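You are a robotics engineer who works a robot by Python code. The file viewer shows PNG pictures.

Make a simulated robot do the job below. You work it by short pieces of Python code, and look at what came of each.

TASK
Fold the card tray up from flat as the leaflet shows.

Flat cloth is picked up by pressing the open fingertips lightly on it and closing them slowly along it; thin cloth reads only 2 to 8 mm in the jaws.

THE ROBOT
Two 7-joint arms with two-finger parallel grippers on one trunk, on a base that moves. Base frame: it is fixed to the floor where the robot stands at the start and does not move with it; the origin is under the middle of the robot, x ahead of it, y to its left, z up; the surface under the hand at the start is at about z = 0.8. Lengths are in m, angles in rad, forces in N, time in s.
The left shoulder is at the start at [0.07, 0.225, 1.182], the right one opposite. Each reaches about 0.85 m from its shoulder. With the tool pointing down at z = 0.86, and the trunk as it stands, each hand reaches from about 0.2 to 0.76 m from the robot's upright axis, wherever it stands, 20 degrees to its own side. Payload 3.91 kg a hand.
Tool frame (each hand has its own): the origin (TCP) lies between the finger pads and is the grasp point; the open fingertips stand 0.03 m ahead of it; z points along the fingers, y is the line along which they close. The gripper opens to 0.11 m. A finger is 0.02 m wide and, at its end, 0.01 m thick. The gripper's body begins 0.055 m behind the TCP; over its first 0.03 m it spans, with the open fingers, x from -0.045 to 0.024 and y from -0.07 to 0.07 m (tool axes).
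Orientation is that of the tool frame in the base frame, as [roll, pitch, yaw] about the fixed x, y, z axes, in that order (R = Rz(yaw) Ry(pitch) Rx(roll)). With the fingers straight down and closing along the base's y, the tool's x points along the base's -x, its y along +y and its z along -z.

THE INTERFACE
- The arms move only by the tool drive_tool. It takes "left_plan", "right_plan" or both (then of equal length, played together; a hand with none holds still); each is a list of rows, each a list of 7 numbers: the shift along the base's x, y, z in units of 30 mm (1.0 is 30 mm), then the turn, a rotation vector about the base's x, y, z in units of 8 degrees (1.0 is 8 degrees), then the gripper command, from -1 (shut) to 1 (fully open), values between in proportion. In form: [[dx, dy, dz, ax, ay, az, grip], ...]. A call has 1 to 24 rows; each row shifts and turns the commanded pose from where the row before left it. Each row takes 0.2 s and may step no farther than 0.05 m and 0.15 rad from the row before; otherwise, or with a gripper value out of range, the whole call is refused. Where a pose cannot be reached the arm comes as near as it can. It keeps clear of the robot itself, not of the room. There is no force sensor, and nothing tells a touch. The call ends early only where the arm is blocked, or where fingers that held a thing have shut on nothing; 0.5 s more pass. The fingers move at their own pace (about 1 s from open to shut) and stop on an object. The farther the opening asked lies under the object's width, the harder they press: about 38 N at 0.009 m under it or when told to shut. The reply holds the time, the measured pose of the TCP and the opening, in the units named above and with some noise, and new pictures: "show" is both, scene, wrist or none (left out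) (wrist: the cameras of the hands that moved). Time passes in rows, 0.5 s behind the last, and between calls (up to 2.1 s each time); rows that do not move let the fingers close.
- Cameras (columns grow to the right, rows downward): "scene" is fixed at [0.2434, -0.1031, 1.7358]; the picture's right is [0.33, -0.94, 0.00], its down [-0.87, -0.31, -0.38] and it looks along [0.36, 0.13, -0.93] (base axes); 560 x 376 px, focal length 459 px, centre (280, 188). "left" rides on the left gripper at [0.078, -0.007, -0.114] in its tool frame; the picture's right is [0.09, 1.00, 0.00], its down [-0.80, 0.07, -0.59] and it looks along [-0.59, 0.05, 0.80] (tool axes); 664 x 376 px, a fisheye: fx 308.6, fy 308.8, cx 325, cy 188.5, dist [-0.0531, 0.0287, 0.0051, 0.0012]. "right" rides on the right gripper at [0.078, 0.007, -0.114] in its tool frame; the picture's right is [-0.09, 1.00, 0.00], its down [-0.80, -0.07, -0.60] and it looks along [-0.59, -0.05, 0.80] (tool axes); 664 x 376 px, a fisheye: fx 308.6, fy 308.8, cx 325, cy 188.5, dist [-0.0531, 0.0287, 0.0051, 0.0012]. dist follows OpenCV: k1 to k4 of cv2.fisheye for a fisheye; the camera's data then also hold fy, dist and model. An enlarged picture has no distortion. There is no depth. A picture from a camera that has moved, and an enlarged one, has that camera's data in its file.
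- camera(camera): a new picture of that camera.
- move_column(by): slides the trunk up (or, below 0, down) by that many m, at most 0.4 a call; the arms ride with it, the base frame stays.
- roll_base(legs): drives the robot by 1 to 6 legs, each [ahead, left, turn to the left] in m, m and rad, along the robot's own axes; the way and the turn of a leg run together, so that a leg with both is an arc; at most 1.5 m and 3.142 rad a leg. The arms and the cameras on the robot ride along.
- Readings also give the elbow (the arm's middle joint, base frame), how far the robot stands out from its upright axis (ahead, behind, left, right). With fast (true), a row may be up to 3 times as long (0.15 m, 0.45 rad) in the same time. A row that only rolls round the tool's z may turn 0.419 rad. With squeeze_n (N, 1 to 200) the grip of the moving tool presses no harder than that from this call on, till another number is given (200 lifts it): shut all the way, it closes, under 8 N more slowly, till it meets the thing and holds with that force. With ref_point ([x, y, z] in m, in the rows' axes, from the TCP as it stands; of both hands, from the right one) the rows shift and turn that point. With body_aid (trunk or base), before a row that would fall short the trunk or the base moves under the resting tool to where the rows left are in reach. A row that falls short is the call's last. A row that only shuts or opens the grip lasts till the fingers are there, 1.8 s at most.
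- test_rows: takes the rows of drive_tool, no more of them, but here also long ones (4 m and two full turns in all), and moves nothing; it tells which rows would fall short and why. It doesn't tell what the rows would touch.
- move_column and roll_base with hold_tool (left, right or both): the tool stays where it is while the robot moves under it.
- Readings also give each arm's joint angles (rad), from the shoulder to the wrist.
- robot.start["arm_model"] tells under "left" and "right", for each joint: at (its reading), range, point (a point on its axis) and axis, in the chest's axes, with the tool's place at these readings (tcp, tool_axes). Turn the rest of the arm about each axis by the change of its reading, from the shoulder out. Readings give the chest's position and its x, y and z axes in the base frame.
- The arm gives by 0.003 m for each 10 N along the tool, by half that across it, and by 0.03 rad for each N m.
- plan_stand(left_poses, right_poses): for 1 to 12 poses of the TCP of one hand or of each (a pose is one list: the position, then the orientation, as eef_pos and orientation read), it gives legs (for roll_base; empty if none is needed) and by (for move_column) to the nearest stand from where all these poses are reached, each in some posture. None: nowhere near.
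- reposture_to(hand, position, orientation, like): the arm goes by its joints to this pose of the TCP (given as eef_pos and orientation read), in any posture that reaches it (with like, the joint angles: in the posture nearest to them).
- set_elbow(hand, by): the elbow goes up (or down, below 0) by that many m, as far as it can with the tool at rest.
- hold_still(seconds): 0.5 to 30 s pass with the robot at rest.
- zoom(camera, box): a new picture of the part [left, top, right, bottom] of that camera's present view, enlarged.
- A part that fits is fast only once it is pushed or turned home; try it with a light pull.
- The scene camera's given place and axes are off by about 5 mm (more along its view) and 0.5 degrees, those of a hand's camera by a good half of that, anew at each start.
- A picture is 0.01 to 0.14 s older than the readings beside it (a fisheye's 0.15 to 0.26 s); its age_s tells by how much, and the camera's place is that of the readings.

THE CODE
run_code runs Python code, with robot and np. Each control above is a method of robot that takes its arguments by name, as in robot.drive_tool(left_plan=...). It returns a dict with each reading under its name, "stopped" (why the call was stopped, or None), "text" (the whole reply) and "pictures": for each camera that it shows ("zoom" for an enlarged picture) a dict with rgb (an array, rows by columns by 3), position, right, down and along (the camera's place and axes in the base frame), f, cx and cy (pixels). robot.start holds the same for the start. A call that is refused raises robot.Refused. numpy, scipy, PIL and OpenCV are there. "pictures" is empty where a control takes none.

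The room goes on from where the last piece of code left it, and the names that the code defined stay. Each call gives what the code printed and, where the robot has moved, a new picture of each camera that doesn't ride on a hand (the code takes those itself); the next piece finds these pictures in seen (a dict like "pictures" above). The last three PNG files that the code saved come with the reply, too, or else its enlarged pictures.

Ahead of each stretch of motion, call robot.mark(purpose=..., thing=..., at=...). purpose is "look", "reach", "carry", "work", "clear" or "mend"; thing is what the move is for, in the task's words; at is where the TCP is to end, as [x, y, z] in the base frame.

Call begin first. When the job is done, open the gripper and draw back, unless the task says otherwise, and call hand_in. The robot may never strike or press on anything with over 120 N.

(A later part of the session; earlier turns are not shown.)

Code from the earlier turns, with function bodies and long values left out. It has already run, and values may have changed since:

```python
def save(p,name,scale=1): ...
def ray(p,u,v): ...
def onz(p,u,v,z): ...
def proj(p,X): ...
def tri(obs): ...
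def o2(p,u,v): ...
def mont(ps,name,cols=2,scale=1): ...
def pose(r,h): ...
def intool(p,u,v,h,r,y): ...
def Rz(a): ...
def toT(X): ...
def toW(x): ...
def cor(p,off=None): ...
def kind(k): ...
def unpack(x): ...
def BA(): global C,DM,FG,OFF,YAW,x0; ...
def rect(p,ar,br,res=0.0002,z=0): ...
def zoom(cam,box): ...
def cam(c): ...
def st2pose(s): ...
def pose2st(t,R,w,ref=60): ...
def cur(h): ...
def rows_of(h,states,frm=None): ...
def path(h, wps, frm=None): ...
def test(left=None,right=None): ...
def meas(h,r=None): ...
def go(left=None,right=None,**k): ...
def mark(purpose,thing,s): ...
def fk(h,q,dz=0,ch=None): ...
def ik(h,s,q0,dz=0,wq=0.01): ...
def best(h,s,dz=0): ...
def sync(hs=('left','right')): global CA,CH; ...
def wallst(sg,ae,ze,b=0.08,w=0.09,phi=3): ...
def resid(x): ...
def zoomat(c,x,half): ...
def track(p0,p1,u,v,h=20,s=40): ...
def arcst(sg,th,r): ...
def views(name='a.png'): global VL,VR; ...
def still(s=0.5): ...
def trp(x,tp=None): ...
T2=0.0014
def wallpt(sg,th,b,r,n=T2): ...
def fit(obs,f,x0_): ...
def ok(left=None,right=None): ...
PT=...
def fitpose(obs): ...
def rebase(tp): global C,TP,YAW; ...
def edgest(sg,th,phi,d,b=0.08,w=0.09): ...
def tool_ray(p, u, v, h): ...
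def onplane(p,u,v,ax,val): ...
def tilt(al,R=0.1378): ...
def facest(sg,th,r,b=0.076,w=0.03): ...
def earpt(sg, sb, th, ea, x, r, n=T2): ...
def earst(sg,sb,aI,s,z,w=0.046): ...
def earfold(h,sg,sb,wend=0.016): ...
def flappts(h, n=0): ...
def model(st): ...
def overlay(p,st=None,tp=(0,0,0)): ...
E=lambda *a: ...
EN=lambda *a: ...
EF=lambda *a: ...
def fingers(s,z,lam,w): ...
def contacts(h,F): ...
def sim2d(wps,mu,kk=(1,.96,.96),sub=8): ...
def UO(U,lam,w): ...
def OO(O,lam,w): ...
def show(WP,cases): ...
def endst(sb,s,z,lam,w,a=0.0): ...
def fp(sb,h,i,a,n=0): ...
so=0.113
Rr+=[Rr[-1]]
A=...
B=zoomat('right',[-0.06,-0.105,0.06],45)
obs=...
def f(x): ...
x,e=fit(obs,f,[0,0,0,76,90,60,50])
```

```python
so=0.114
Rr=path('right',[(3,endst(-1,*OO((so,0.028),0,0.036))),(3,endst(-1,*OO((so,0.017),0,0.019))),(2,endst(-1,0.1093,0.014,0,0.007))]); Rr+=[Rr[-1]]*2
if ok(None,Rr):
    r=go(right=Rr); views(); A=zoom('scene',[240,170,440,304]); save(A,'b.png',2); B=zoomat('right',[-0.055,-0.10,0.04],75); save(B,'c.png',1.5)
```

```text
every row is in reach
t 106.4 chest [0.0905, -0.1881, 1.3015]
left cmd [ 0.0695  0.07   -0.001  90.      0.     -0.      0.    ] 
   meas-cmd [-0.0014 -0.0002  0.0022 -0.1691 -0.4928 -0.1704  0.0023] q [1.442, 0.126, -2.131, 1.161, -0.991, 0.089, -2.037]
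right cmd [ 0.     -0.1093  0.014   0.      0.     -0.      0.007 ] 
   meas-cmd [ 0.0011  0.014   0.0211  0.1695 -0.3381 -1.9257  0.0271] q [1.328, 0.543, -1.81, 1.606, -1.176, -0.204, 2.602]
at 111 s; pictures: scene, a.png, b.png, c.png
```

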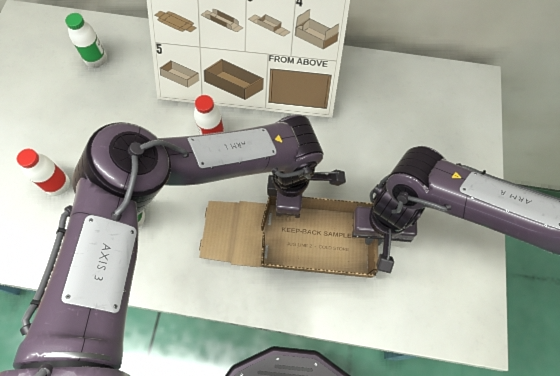

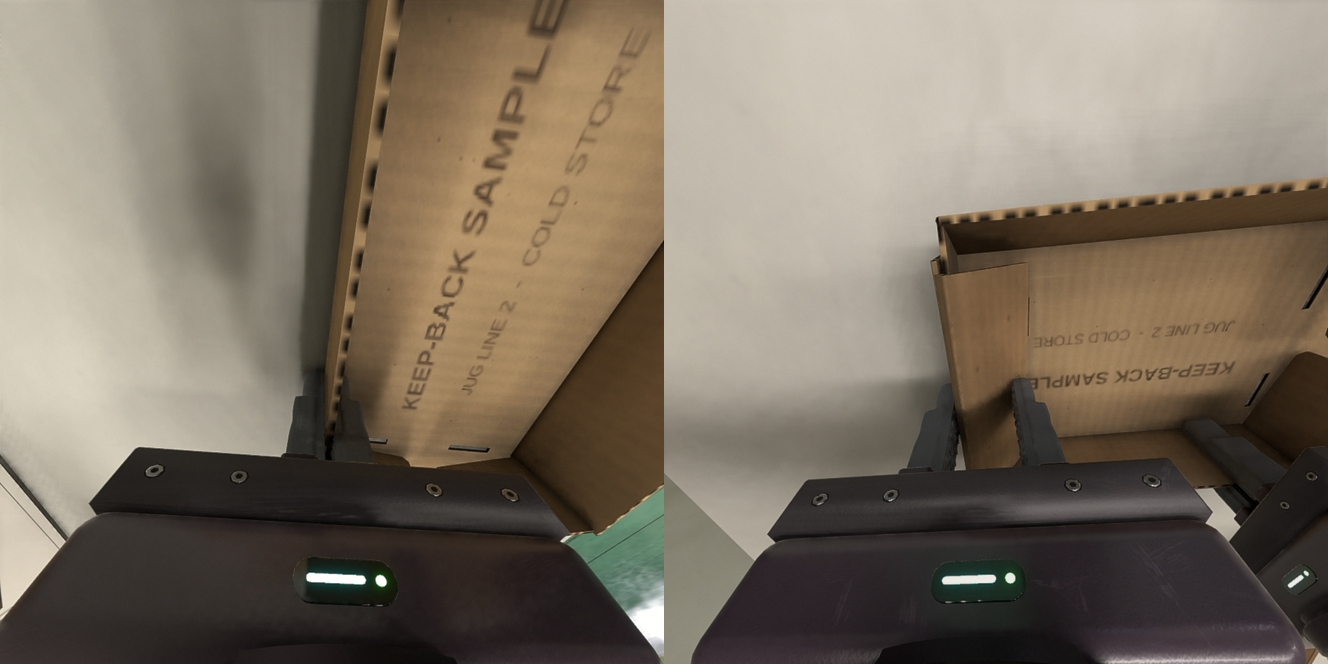

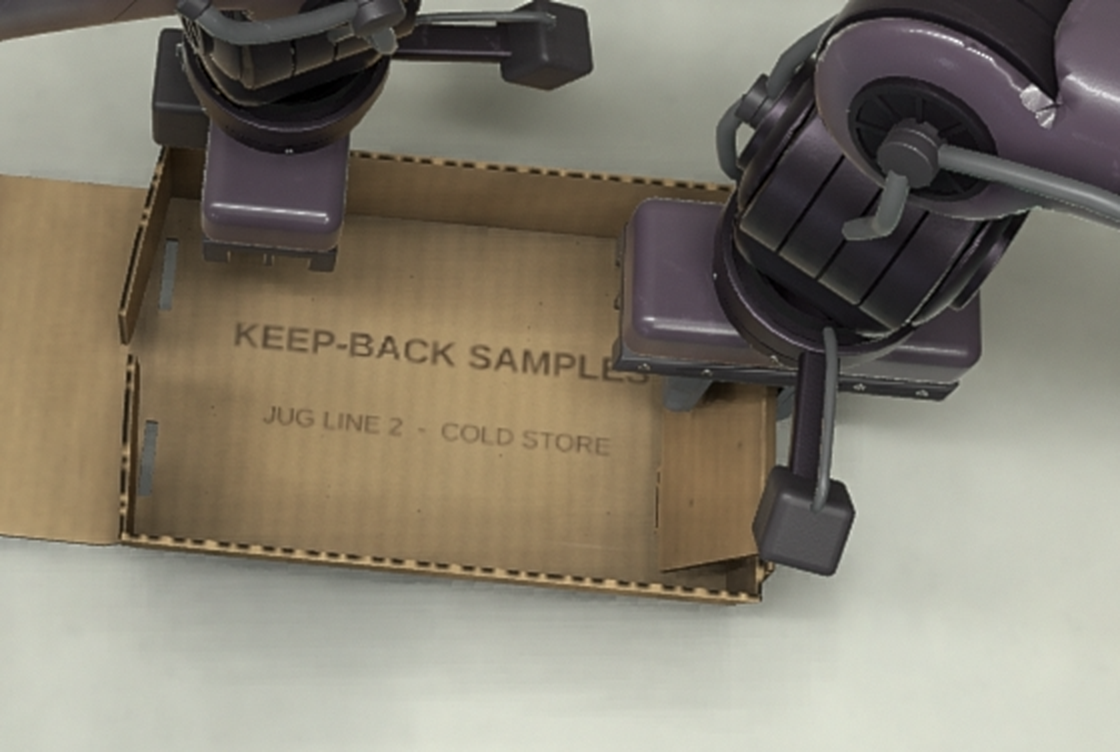

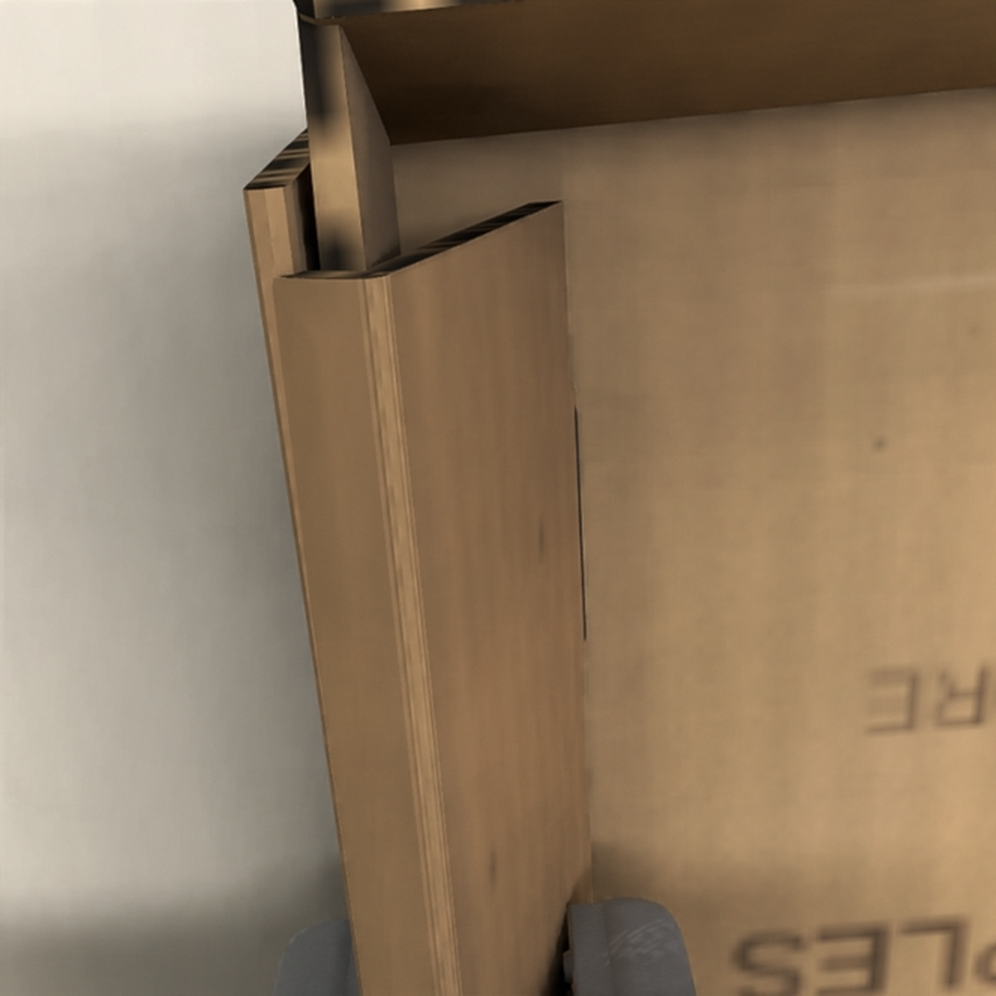

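```python
VRj,Aj,Bj,VLj=VR,A,B,VL
Rr=path('right',[(3,endst(-1,*OO((0.113,0.035),0,0.039)))]); Rr[0][6]=0.036; Rr[1][6]=0.039; Rr+=[Rr[-1]]
mark('mend','card tray: right inner wall',Rr[-1])
r=go(right=Rr); views(); A=zoom('scene',[330,185,420,245]); B=zoomat('right',[0.06,-0.085,0.03],45); mont([A,B],'b.png')
print(r['text'])
```

```text
t 112.7 chest [0.0972, -0.1887, 1.3013]
left cmd [ 0.0695  0.07   -0.001  90.      0.     -0.      0.    ] 
   meas-cmd [-0.0007 -0.0001  0.0023  0.1176 -0.2627 -0.2297  0.0023] q [1.449, 0.14, -2.126, 1.187, -0.993, 0.082, -2.028]
right cmd [-0.     -0.0935  0.035   0.      0.     -0.      0.039 ] 
   meas-cmd [-0.0002 -0.0005  0.0005 -0.0653 -0.1147 -0.0911  0.0122] q [1.328, 0.51, -1.803, 1.611, -1.223, -0.23, 2.653]
time_s: 112.7
left_eef_pos: [0.5767, -0.0117, 0.8343]
left_orientation: [-3.137, 0.004, -1.32]
left_grip_width: 0.0023
left_joint angles: [1.449, 0.14, -2.126, 1.187, -0.993, 0.082, -2.028]
left_elbow: [0.3863, 0.1421, 1.2514]
right_eef_pos: [0.5503, -0.1874, 0.8685]
right_orientation: [3.14, 0.002, -2.894]
right_grip_width: 0.0512
right_joint angles: [1.328, 0.51, -1.803, 1.611, -1.223, -0.23, 2.653]
right_elbow: [0.5025, -0.4539, 1.2301]
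right joints allow a turn about the tool's z of: [0.349, -5.934]
trunk travel left (down, up): [-0.797, 0.143]
robot x, y, heading: [0.0914, -0.1879, 0.245]
stands out: [0.57, 0.265, 0.329, 0.428]
chest position: [0.0972, -0.1887, 1.3013]
chest axes: [[0.9703, 0.2419, -0.0044], [-0.2419, 0.9703, 0.0004], [0.0044, 0.0007, 1.0]]
at 113 s; pictures: scene, a.png, b.png
```

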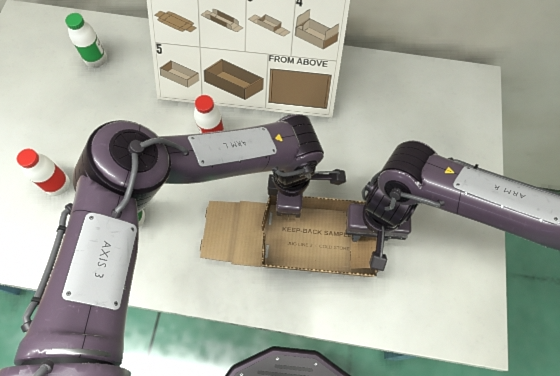

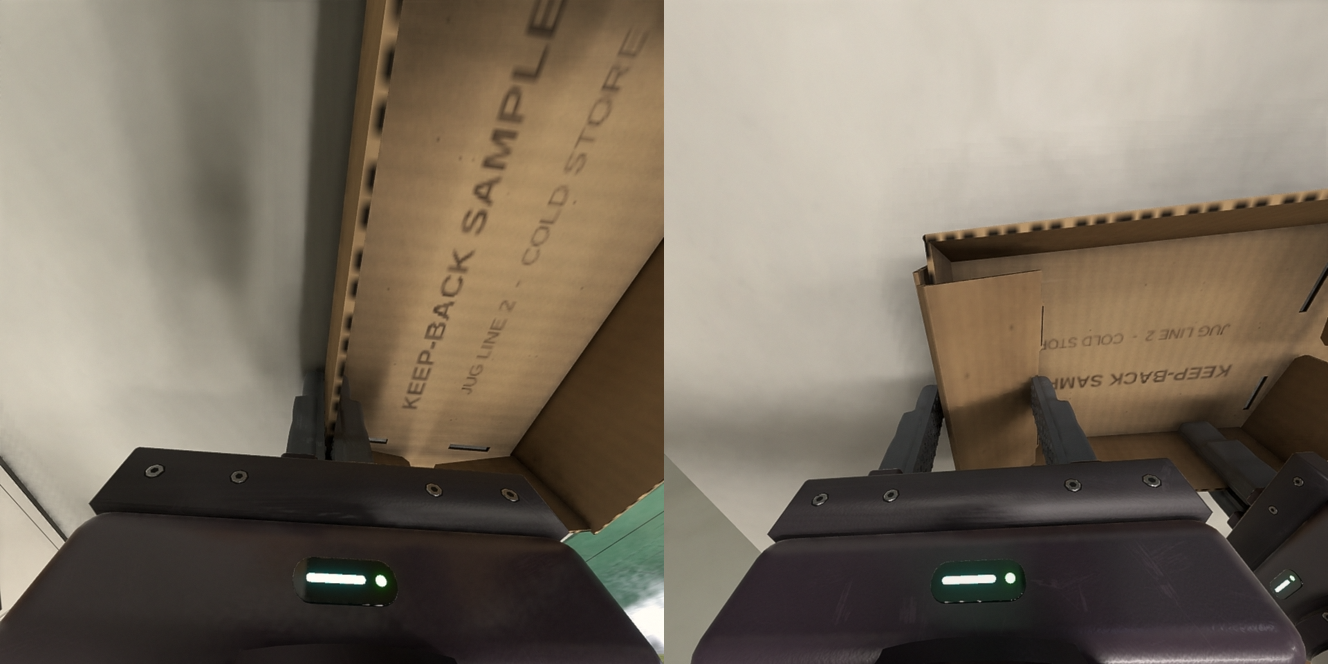

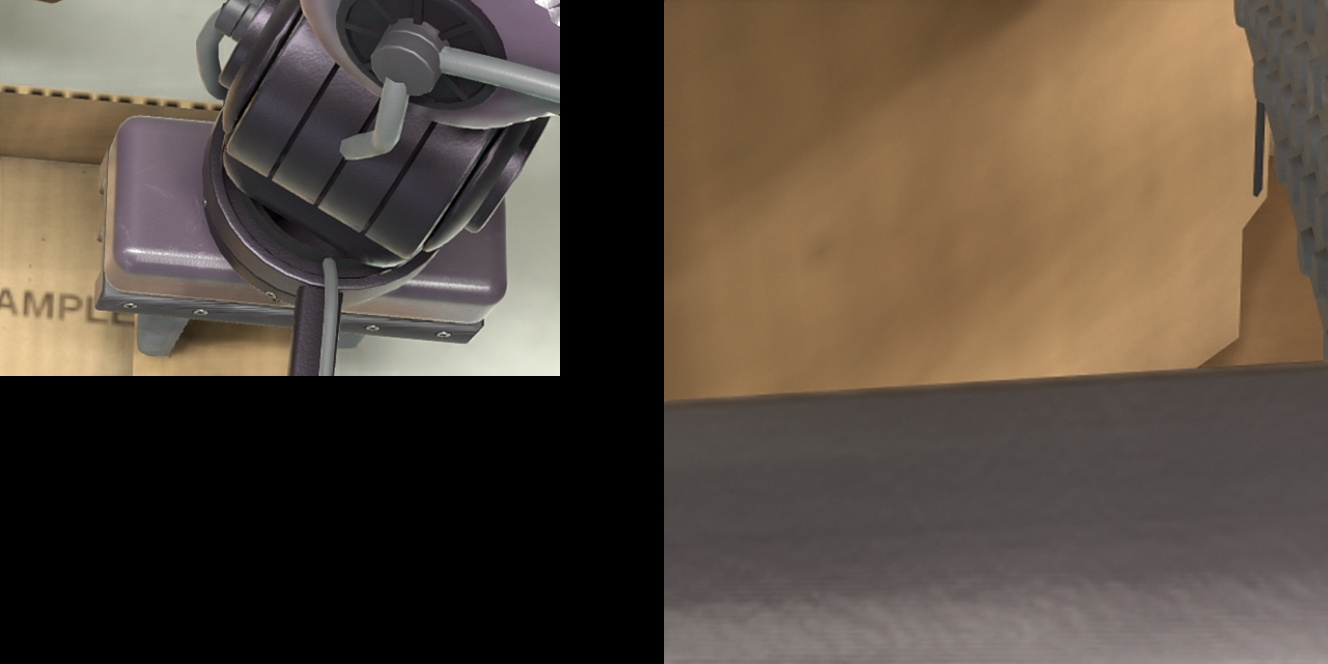

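```python
for box,nm in(([40,0,620,8],'a.png'),([330,0,640,8],'b.png')):
    try:
        p=zoom('left',box); save(p,nm,1.5); print(p['f'],p['cx'],p['cy'],proj(cor(p),toW([[0.01,-0.085,0.0],[0.01,-0.11,0.0],[0.069,-0.11,0.0]])))
        if nm=='a.png': LW=p
    except Exception as ex: print(ex)
B=zoomat('right',[-0.055,-0.10,0.04],75); save(B,'c.png',1.5)
```

```text
172.3 294.4 369.3 [[ 482.5414   17.528 ]
 [ 541.7836 -142.4834]
 [ 358.8524 -185.5343]]
312.4 -6.0 669.7 [[ 335.1223   31.8963]
 [ 442.5353 -258.2229]
 [ 110.8597 -336.2794]]
at 113 s; pictures: a.png, b.png, c.png
```

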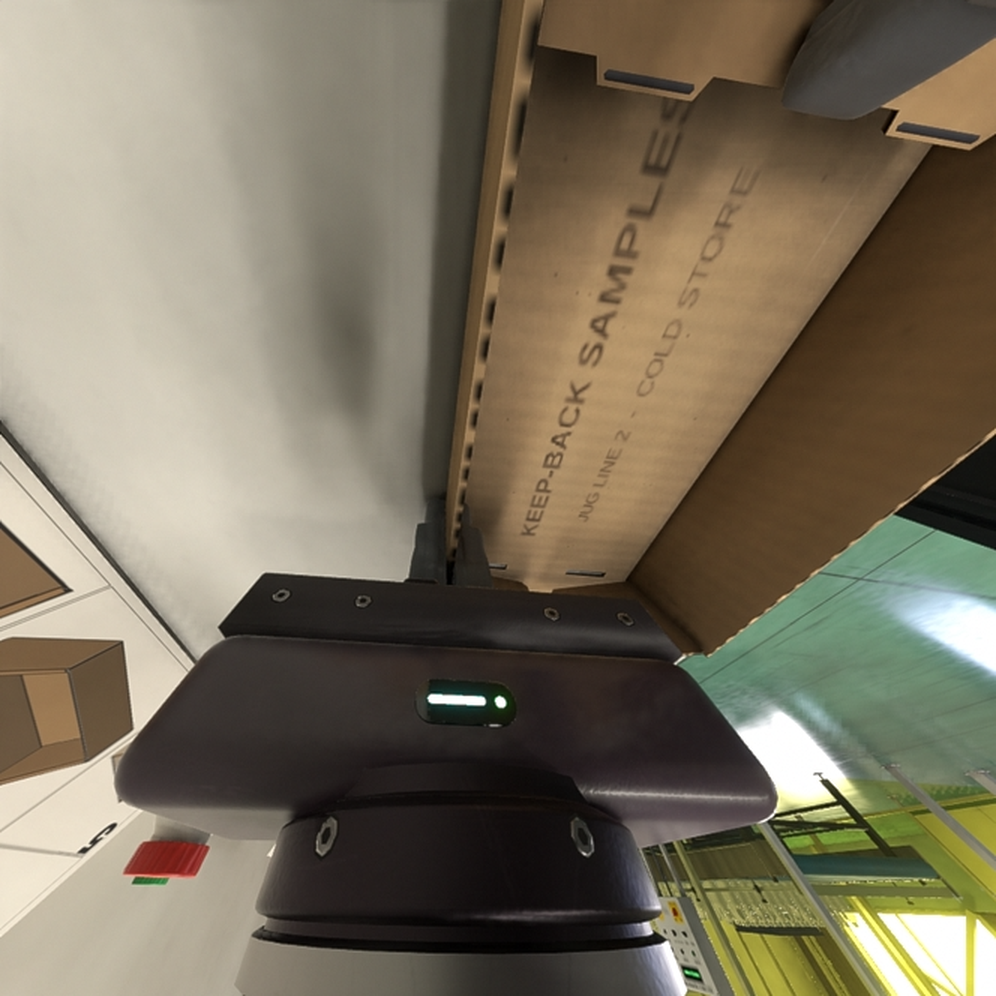

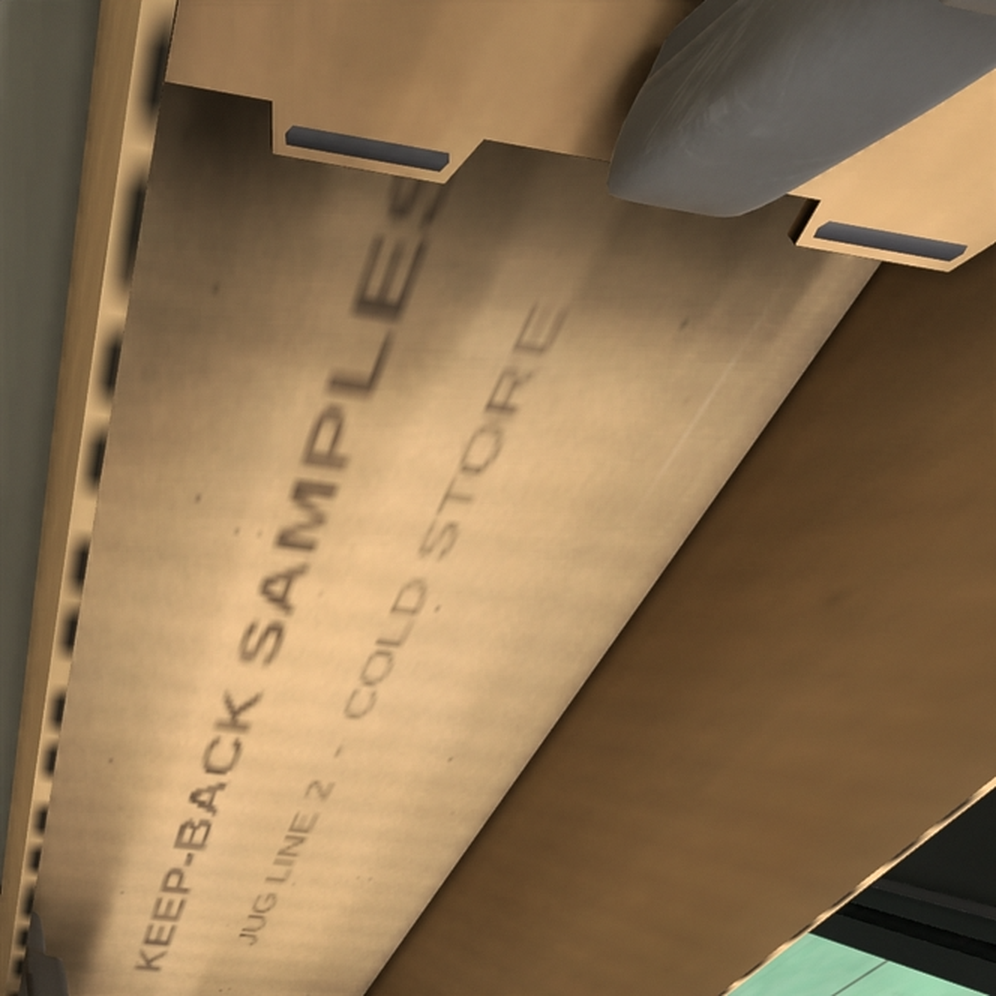

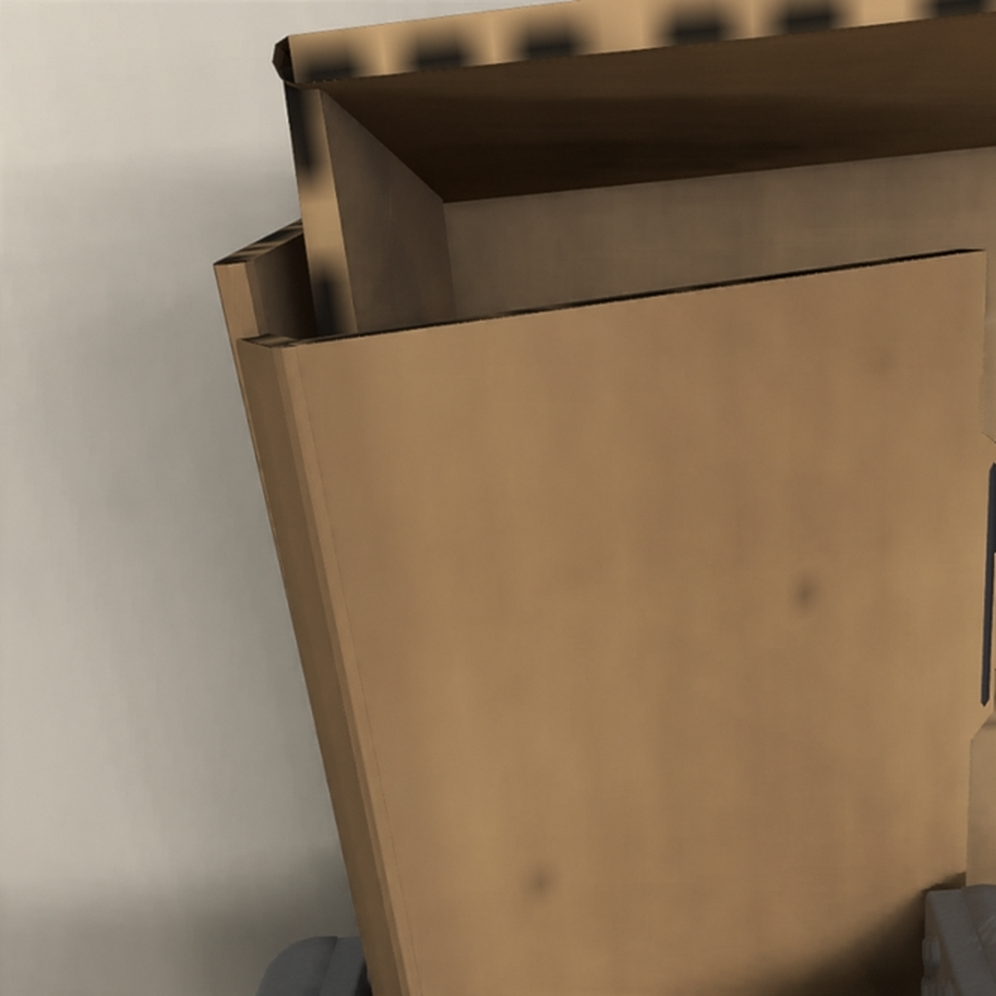

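```python
def fq(sb,h,i,seg,a,n):
    f=flappts(h); ang=np.radians(sum(h[:seg+1])); q=f[i]+n*np.array([-np.sin(ang),np.cos(ang)]); return [a,sb*q[0],q[1]]
def o15(p,u,v): return (p,u/1.5-.17,v/1.5-.17)
for nm,p,V,pts,vp in(('jam',Bj,VRj,[(244,190),(279,277),(365,279),(386,276),(563,202),(389,143),(400,250),(342,265)],[(275,217),(595,390)]),('now',B,VR,[(214,264),(239,339),(283,347),(297,346),(984,251),(443,202),(457,318),(336,328)],[(262,234),(591,392)])):
    def f(x):
        h=x[4:7]; return trp([fq(-1,h,1,0,-.07,-T2),fq(-1,h,1,1,-.0662,-T2),fq(-1,h,2,1,-.066,-T2),fq(-1,h,2,2,-.066,-T2),fq(-1,h,3,2,-.063,-T2),earpt(-1,-1,x[3],x[7],.0014,.003),earpt(-1,-1,x[3],x[7],x[8],.003),earpt(-1,-1,x[3],x[7],x[9],.061-x[9]*.077,0),wallpt(-1,x[3],-.1103,.0627,-T2),PT['slotFL']],x)+[0,0,x[10]]
    x,e=fit([o15(p,*q) for q in pts]+[(V,)+q for q in vp],f,[0,0,0,80,90,60,70,90,.015,.012,0]); print(nm,x,e)
print(onplane(LW,538/1.5,45/1.5,0,0.062),onplane(LW,538/1.5,45/1.5,2,0.033))
save(VLj,'a.png'); save(VL,'b.png')
```

```text
jam [ -0.0026   0.0012   0.1459  78.3109  89.8448  50.9381 117.7423  90.0975   0.0096   0.0154  -0.0024] [ 3.9  3.3 -6.9 -1.1 -5.5  1.3  8.6 -0.9 -0.  -1.   1.  -2.9  0.7 -0.1 -0.6  0.1 -2.   0.6 -2.7 -1.9]
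now [-0.0001  0.001   0.1133 79.8161 87.6355 37.0479 92.3017 88.5811  0.0114  0.0141 -0.0023] [ 2.8  2.9 -3.7 -1.8 -5.1  0.8  5.9 -0.1  0.3 -0.7  0.9 -2.2 -0.4  0.  -0.   0.  -0.9  0.4 -1.5 -0.3]
[ 0.062  -0.0657  0.0249] [ 0.063  -0.0616  0.033 ]
at 113 s; pictures: a.png, b.png
```

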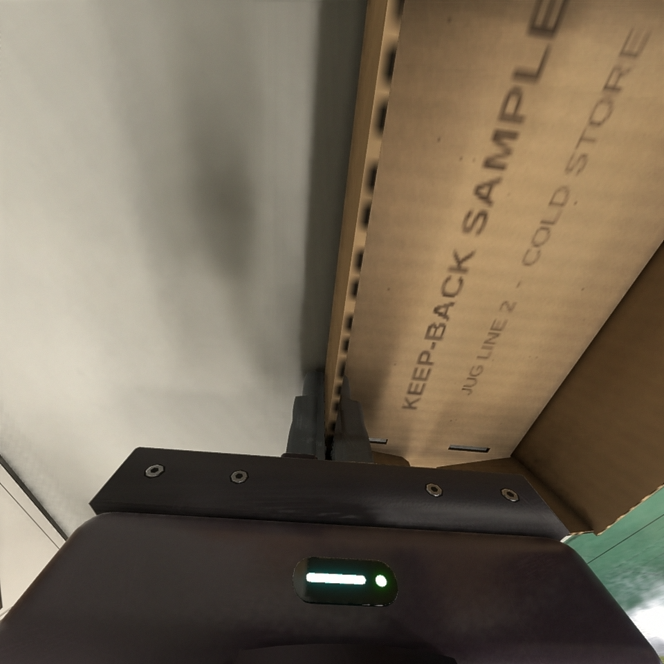

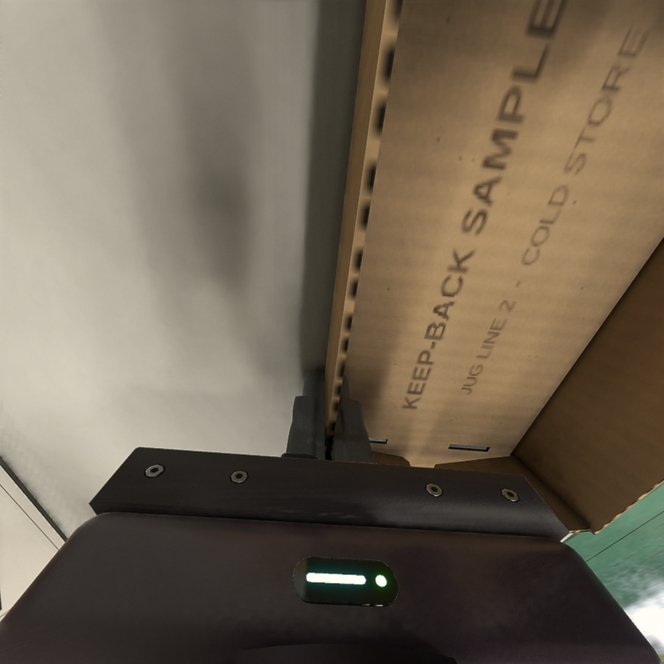

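```python
s=cur('left').copy(); s[6]=0.03; s[2]=0.002
L=[s]+path('left',[(4,[0.068,0.074,0.066,90,0,0,0.04]),(5,[0.0,0.115,0.078,90,0,0,0.086])],frm=s); L+=[L[-1]]
mark('mend','card tray: left ears, to hold the long walls upright',L[-1])
if ok(L):
    r=go(left=L); views(); A=zoom('scene',[240,170,440,304]); save(A,'b.png',2)
```

```text
every row is in reach
t 115.5 chest [0.097, -0.1885, 1.3013]
left cmd [ 0.     0.115  0.078 90.     0.    -0.     0.086] 
   meas-cmd [ 0.0011 -0.0016  0.0014  0.0602 -0.2628 -0.2868 -0.0002] q [1.627, 0.442, -2.058, 1.73, -1.107, -0.031, -1.864]
right cmd [-0.     -0.0935  0.035   0.      0.     -0.      0.039 ] 
   meas-cmd [ 0.0007  0.0002 -0.0004 -0.0655 -0.1146  0.0341  0.0003] q [1.326, 0.51, -1.805, 1.609, -1.223, -0.23, 2.651]
at 115 s; pictures: scene, a.png, b.png
```

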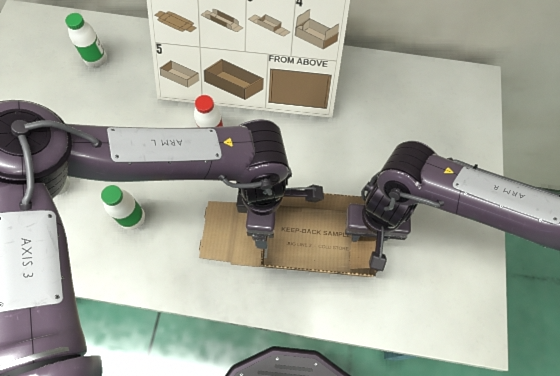

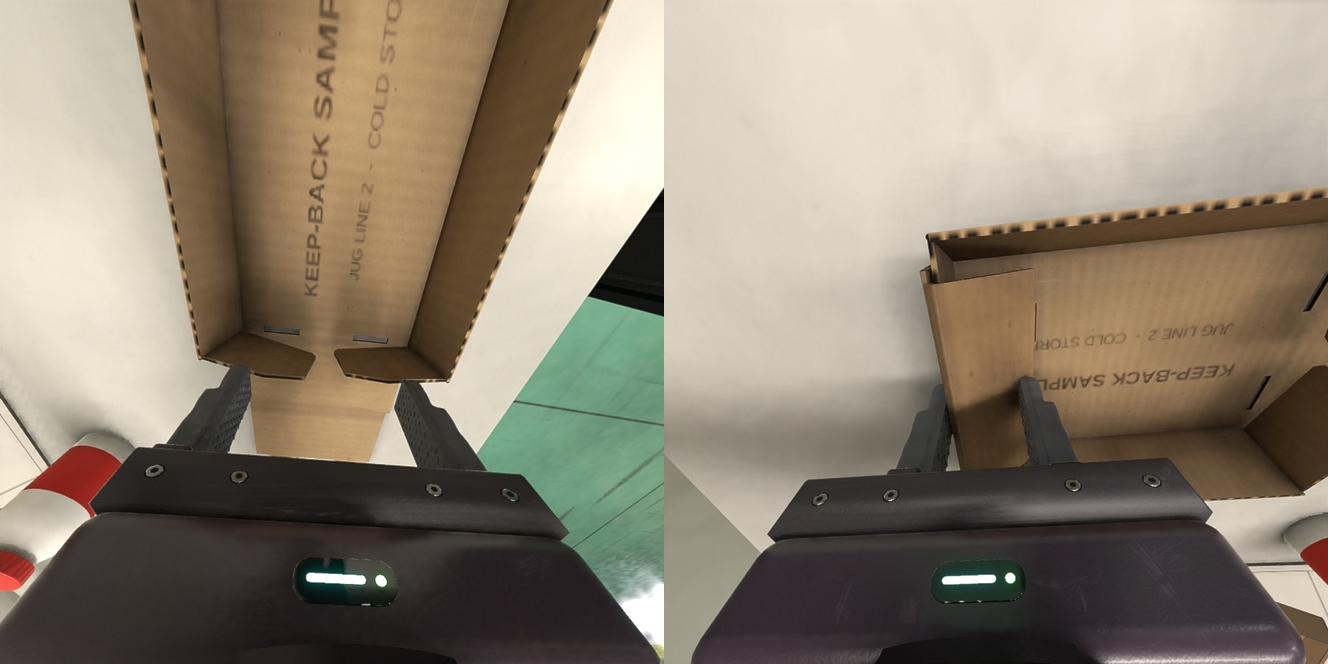

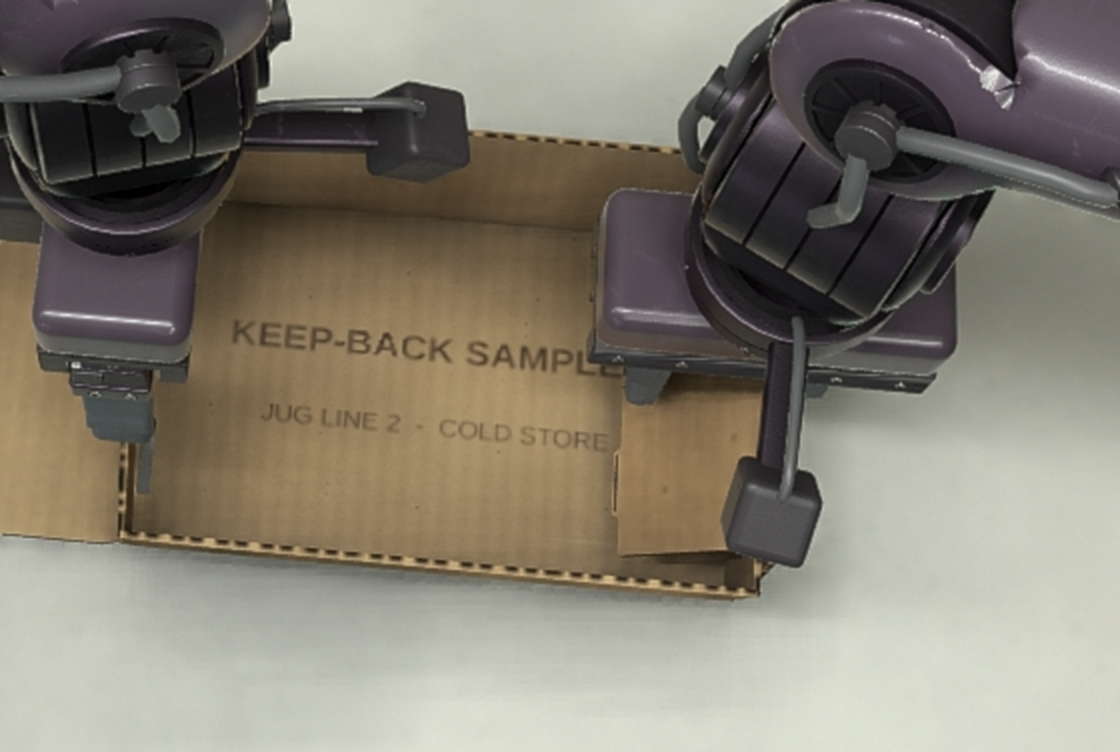

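```python
B=zoomat('left',[0,0.113,0.04],115); save(B,'a.png',2)
obs=[(VL,282,331),(VL,371,339),(VL,199,357),(VL,450,380),(VL,315,355),(VL,305,378),(VL,335,351),(VL,345,377),(VL,138,0),(VL,608,0)]
def f(x): return trp([PT['slotFL'],PT['slotNL'],wallpt(1,x[3],.1103,.0627,0),wallpt(-1,x[4],.1103,.0627,0),earpt(1,1,x[3],x[5],.064,.0075,0),earpt(1,1,x[3],x[5],.064,x[9],0),earpt(-1,1,x[4],x[6],.064,.0075,0),earpt(-1,1,x[4],x[6],.064,x[9],0),wallpt(1,x[3],x[7],.0627,0),wallpt(-1,x[4],x[8],.0627,0)],x)
x,e=fit(obs,f,[0,0,0,77,80,83,86,0,0,.045]); print(x,e)
print(trp([earpt(1,1,x[3],x[5],.039,.058,0),earpt(-1,1,x[4],x[6],.039,.058,0)],x))
```

```text
[-0.0015  0.0004  0.0052 80.4673 80.1673 81.7727 85.5867 -0.0179 -0.0323  0.048 ] [ 0.2 -2.  -0.2 -0.9  2.4  0.3 -2.8  0.9  0.4  0.5 -1.2 -0.7  0.1  1.4  2.1 -1.1 -0.8  0.1  0.3  0.1]
[[ 0.039   0.1163  0.0622]
 [-0.0421  0.1137  0.0624]]
at 115 s; pictures: a.png
```

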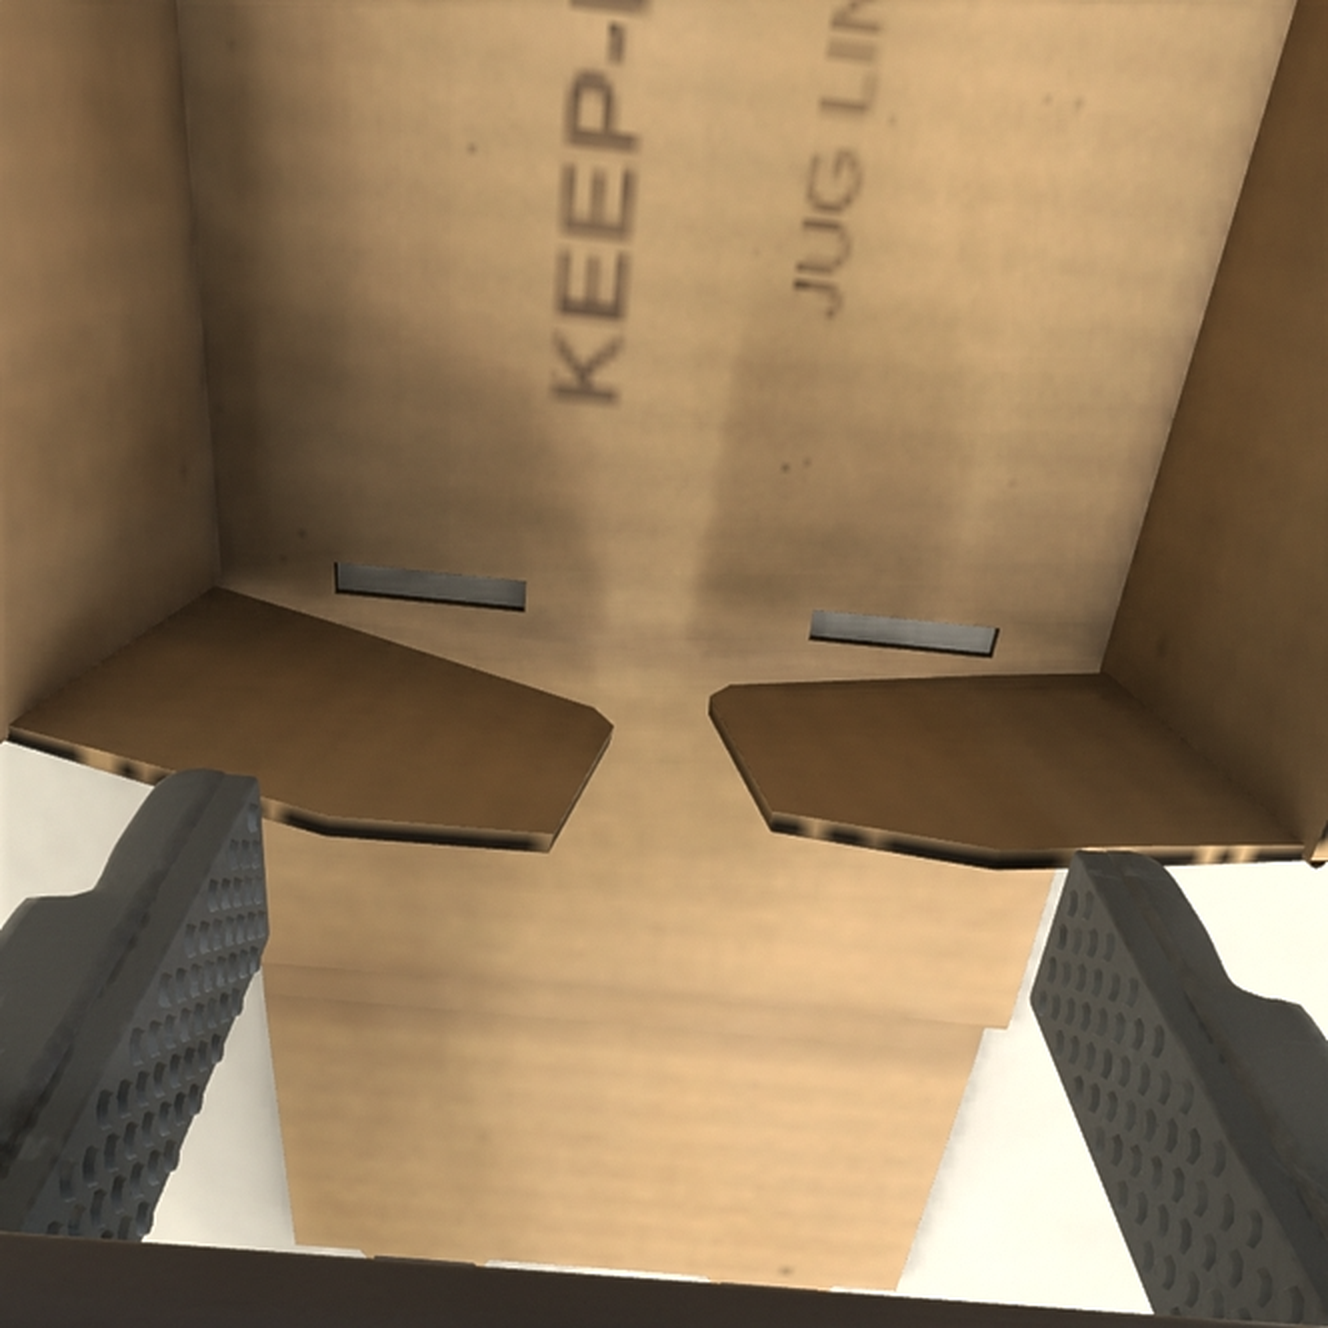

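```python
L=path('left',[(3,[-0.0025,0.116,0.058,90,0,0,0.086])])+[[-0.0025,0.116,z_,90,0,0,w_] for z_,w_ in[(0.057,0.078),(0.0555,0.070),(0.054,0.065),(0.0525,0.065),(0.052,0.065),(0.052,0.065)]]
if ok(L):
    r=go(left=L); views(); A=zoom('scene',[240,170,440,304]); save(A,'b.png',2)
```

```text
every row is in reach
t 117.3 chest [0.0954, -0.1873, 1.3018]
left cmd [-0.0025  0.116   0.052  90.      0.     -0.      0.065 ] 
   meas-cmd [ 0.0006  0.0001  0.008   0.0604 -0.263  -0.1722 -0.0004] q [1.585, 0.431, -2.079, 1.696, -1.072, -0.058, -1.885]
right cmd [-0.     -0.0935  0.035   0.      0.     -0.      0.039 ] 
   meas-cmd [ 0.0002  0.0001 -0.0004 -0.0655 -0.1146  0.0341  0.0003] q [1.326, 0.508, -1.805, 1.604, -1.222, -0.23, 2.648]
at 117 s; pictures: scene, a.png, b.png
```

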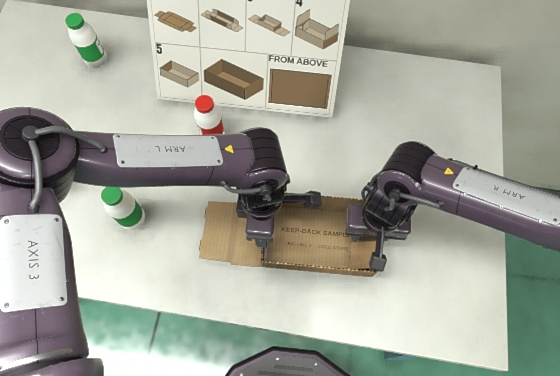

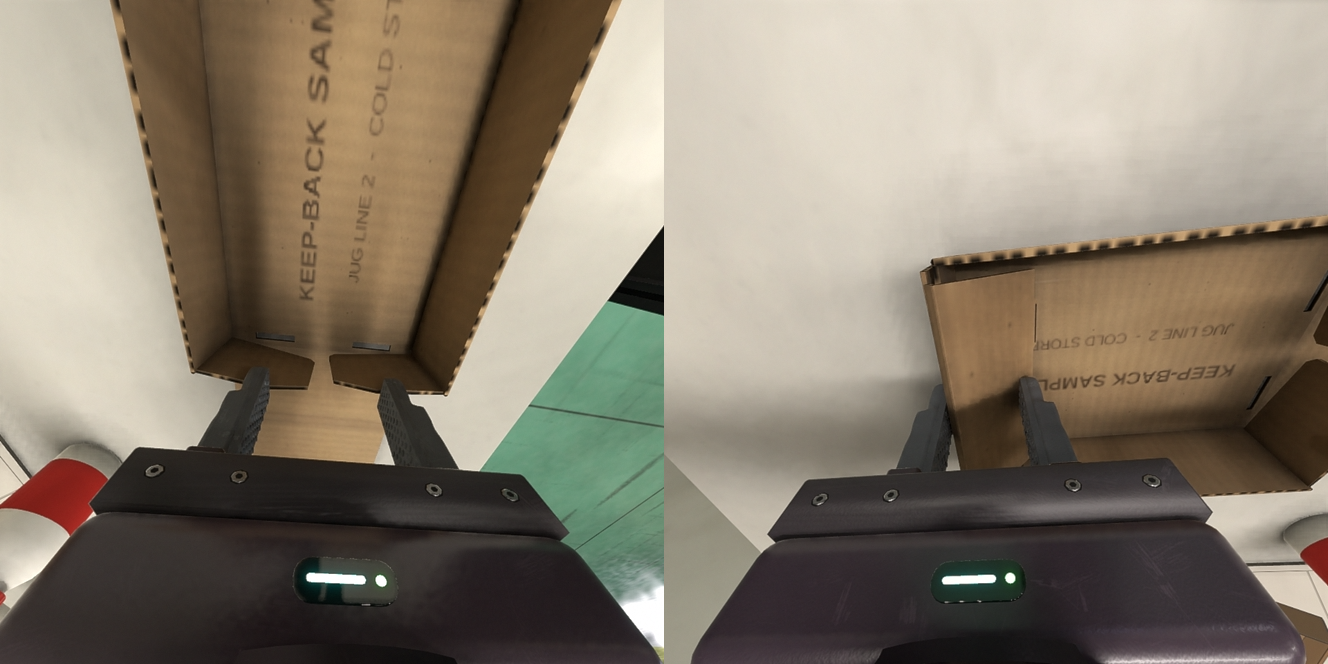

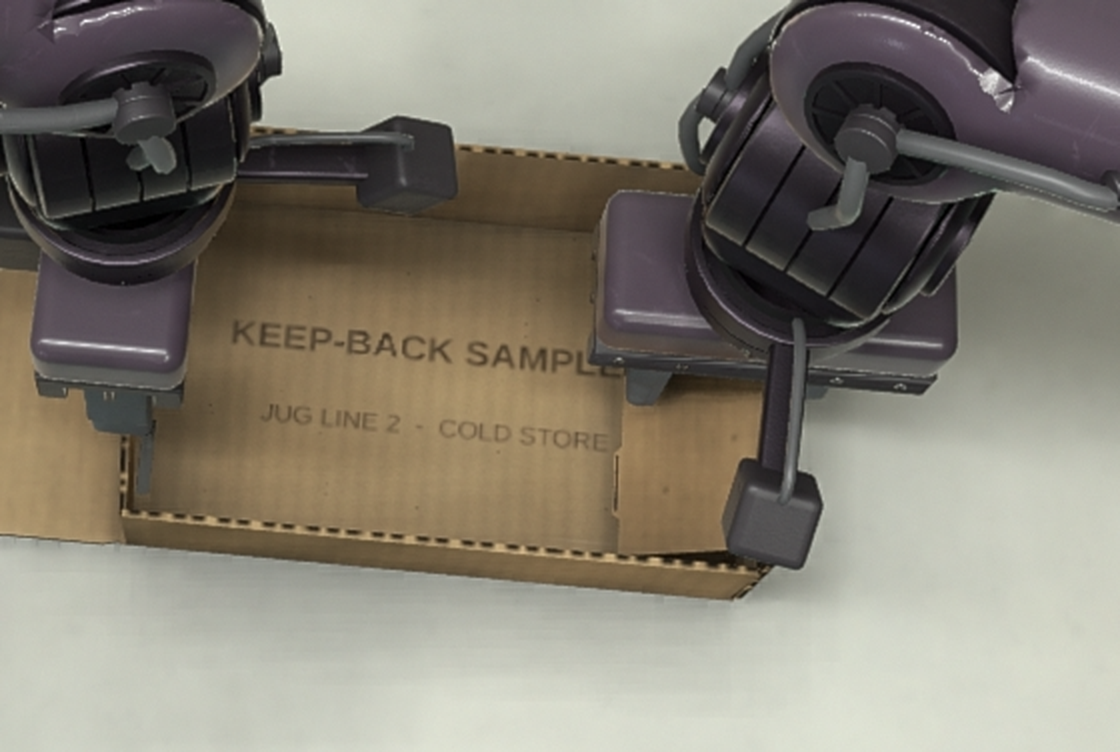

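```python
obs=[(VL,275,336),(VL,371.5,346),(VL,190,372),(VL,445,394),(VL,116,0),(VL,617,0)]
def f(x): return trp([PT['slotFL'],PT['slotNL'],wallpt(1,x[3],.1103,.0627,0),wallpt(-1,x[4],.1103,.0627,0),wallpt(1,x[3],x[5],.0627,0),wallpt(-1,x[4],x[6],.0627,0)],x)
x,e=fit(obs,f,[0,0,0,85,88,0,0]); print(x,e)
B=zoomat('right',[-0.055,-0.10,0.04],75); save(B,'c.png',1.5)
```

```text
[-0.0011  0.0015 -0.2579 85.1086 86.5183 -0.0091 -0.0227] [ 0.1 -0.  -0.2  0.   1.5 -1.4 -0.1  1.2 -0.7  0.1  0.   0. ]
at 117 s; pictures: c.png
```

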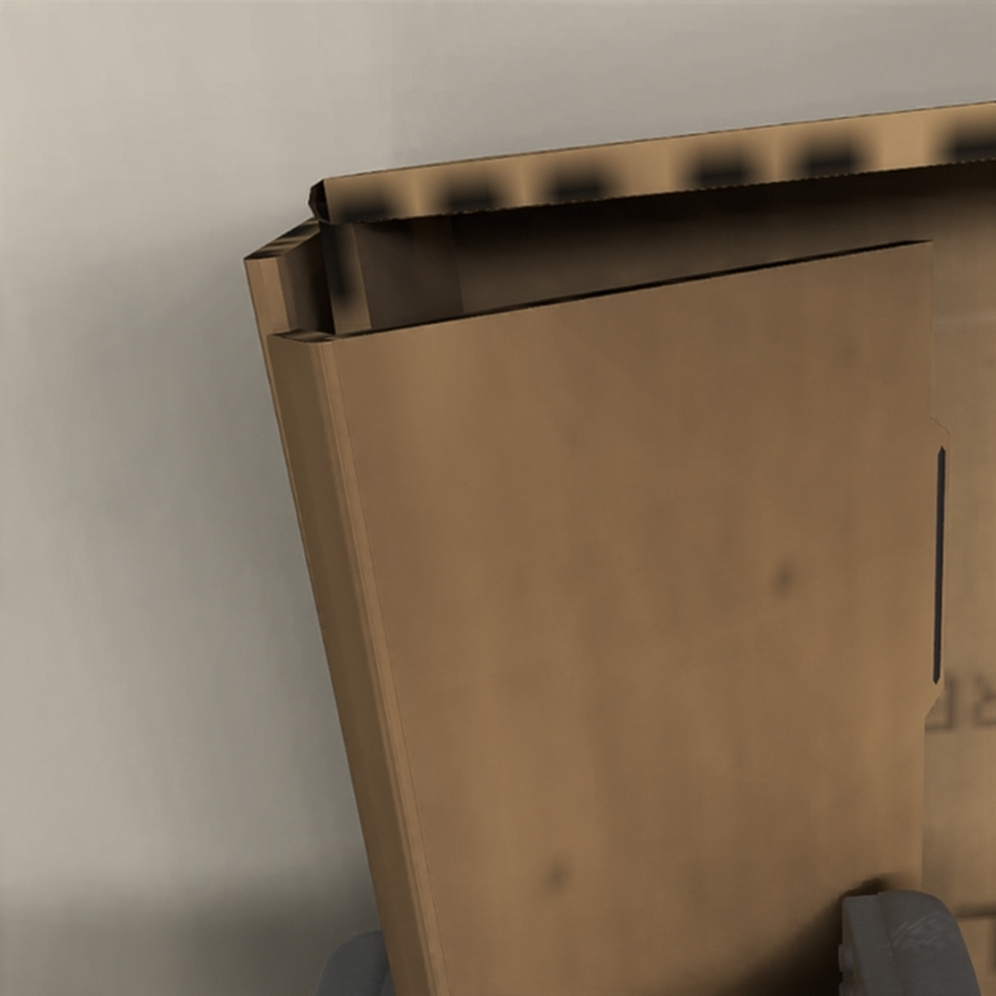

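```python
s=cur('left').copy(); s[6]=0.059; s[0]-=0.001
Rr=path('right',[(5,endst(-1,*OO((0.114,0.0205),0,0.021)))])
for k,w_ in enumerate([0.033,0.027,0.022,0.021,0.021]): Rr[k][6]=w_
Rr+=[Rr[-1]]
mark('work','card tray: right inner wall',endst(-1,0.109,0.015,0,0.01))
if ok([s],Rr):
    r=go(left=[s],right=Rr); views(); B=zoomat('right',[-0.055,-0.10,0.04],75); save(B,'c.png',1.5)
```

```text
every row is in reach
t 118.7 chest [0.0959, -0.1868, 1.3016]
left cmd [-0.0035  0.116   0.052  90.      0.     -0.      0.059 ] 
   meas-cmd [ 0.0015 -0.0005  0.0045  0.1169 -0.4917 -0.2875 -0.0008] q [1.583, 0.431, -2.08, 1.7, -1.068, -0.065, -1.883]
right cmd [-0.     -0.1035  0.0205  0.      0.     -0.      0.021 ] 
   meas-cmd [-0.001   0.0012  0.0005  0.2784  0.0007 -0.1485 -0.0003] q [1.302, 0.524, -1.817, 1.585, -1.187, -0.239, 2.608]
at 119 s; pictures: scene, a.png, c.png
```

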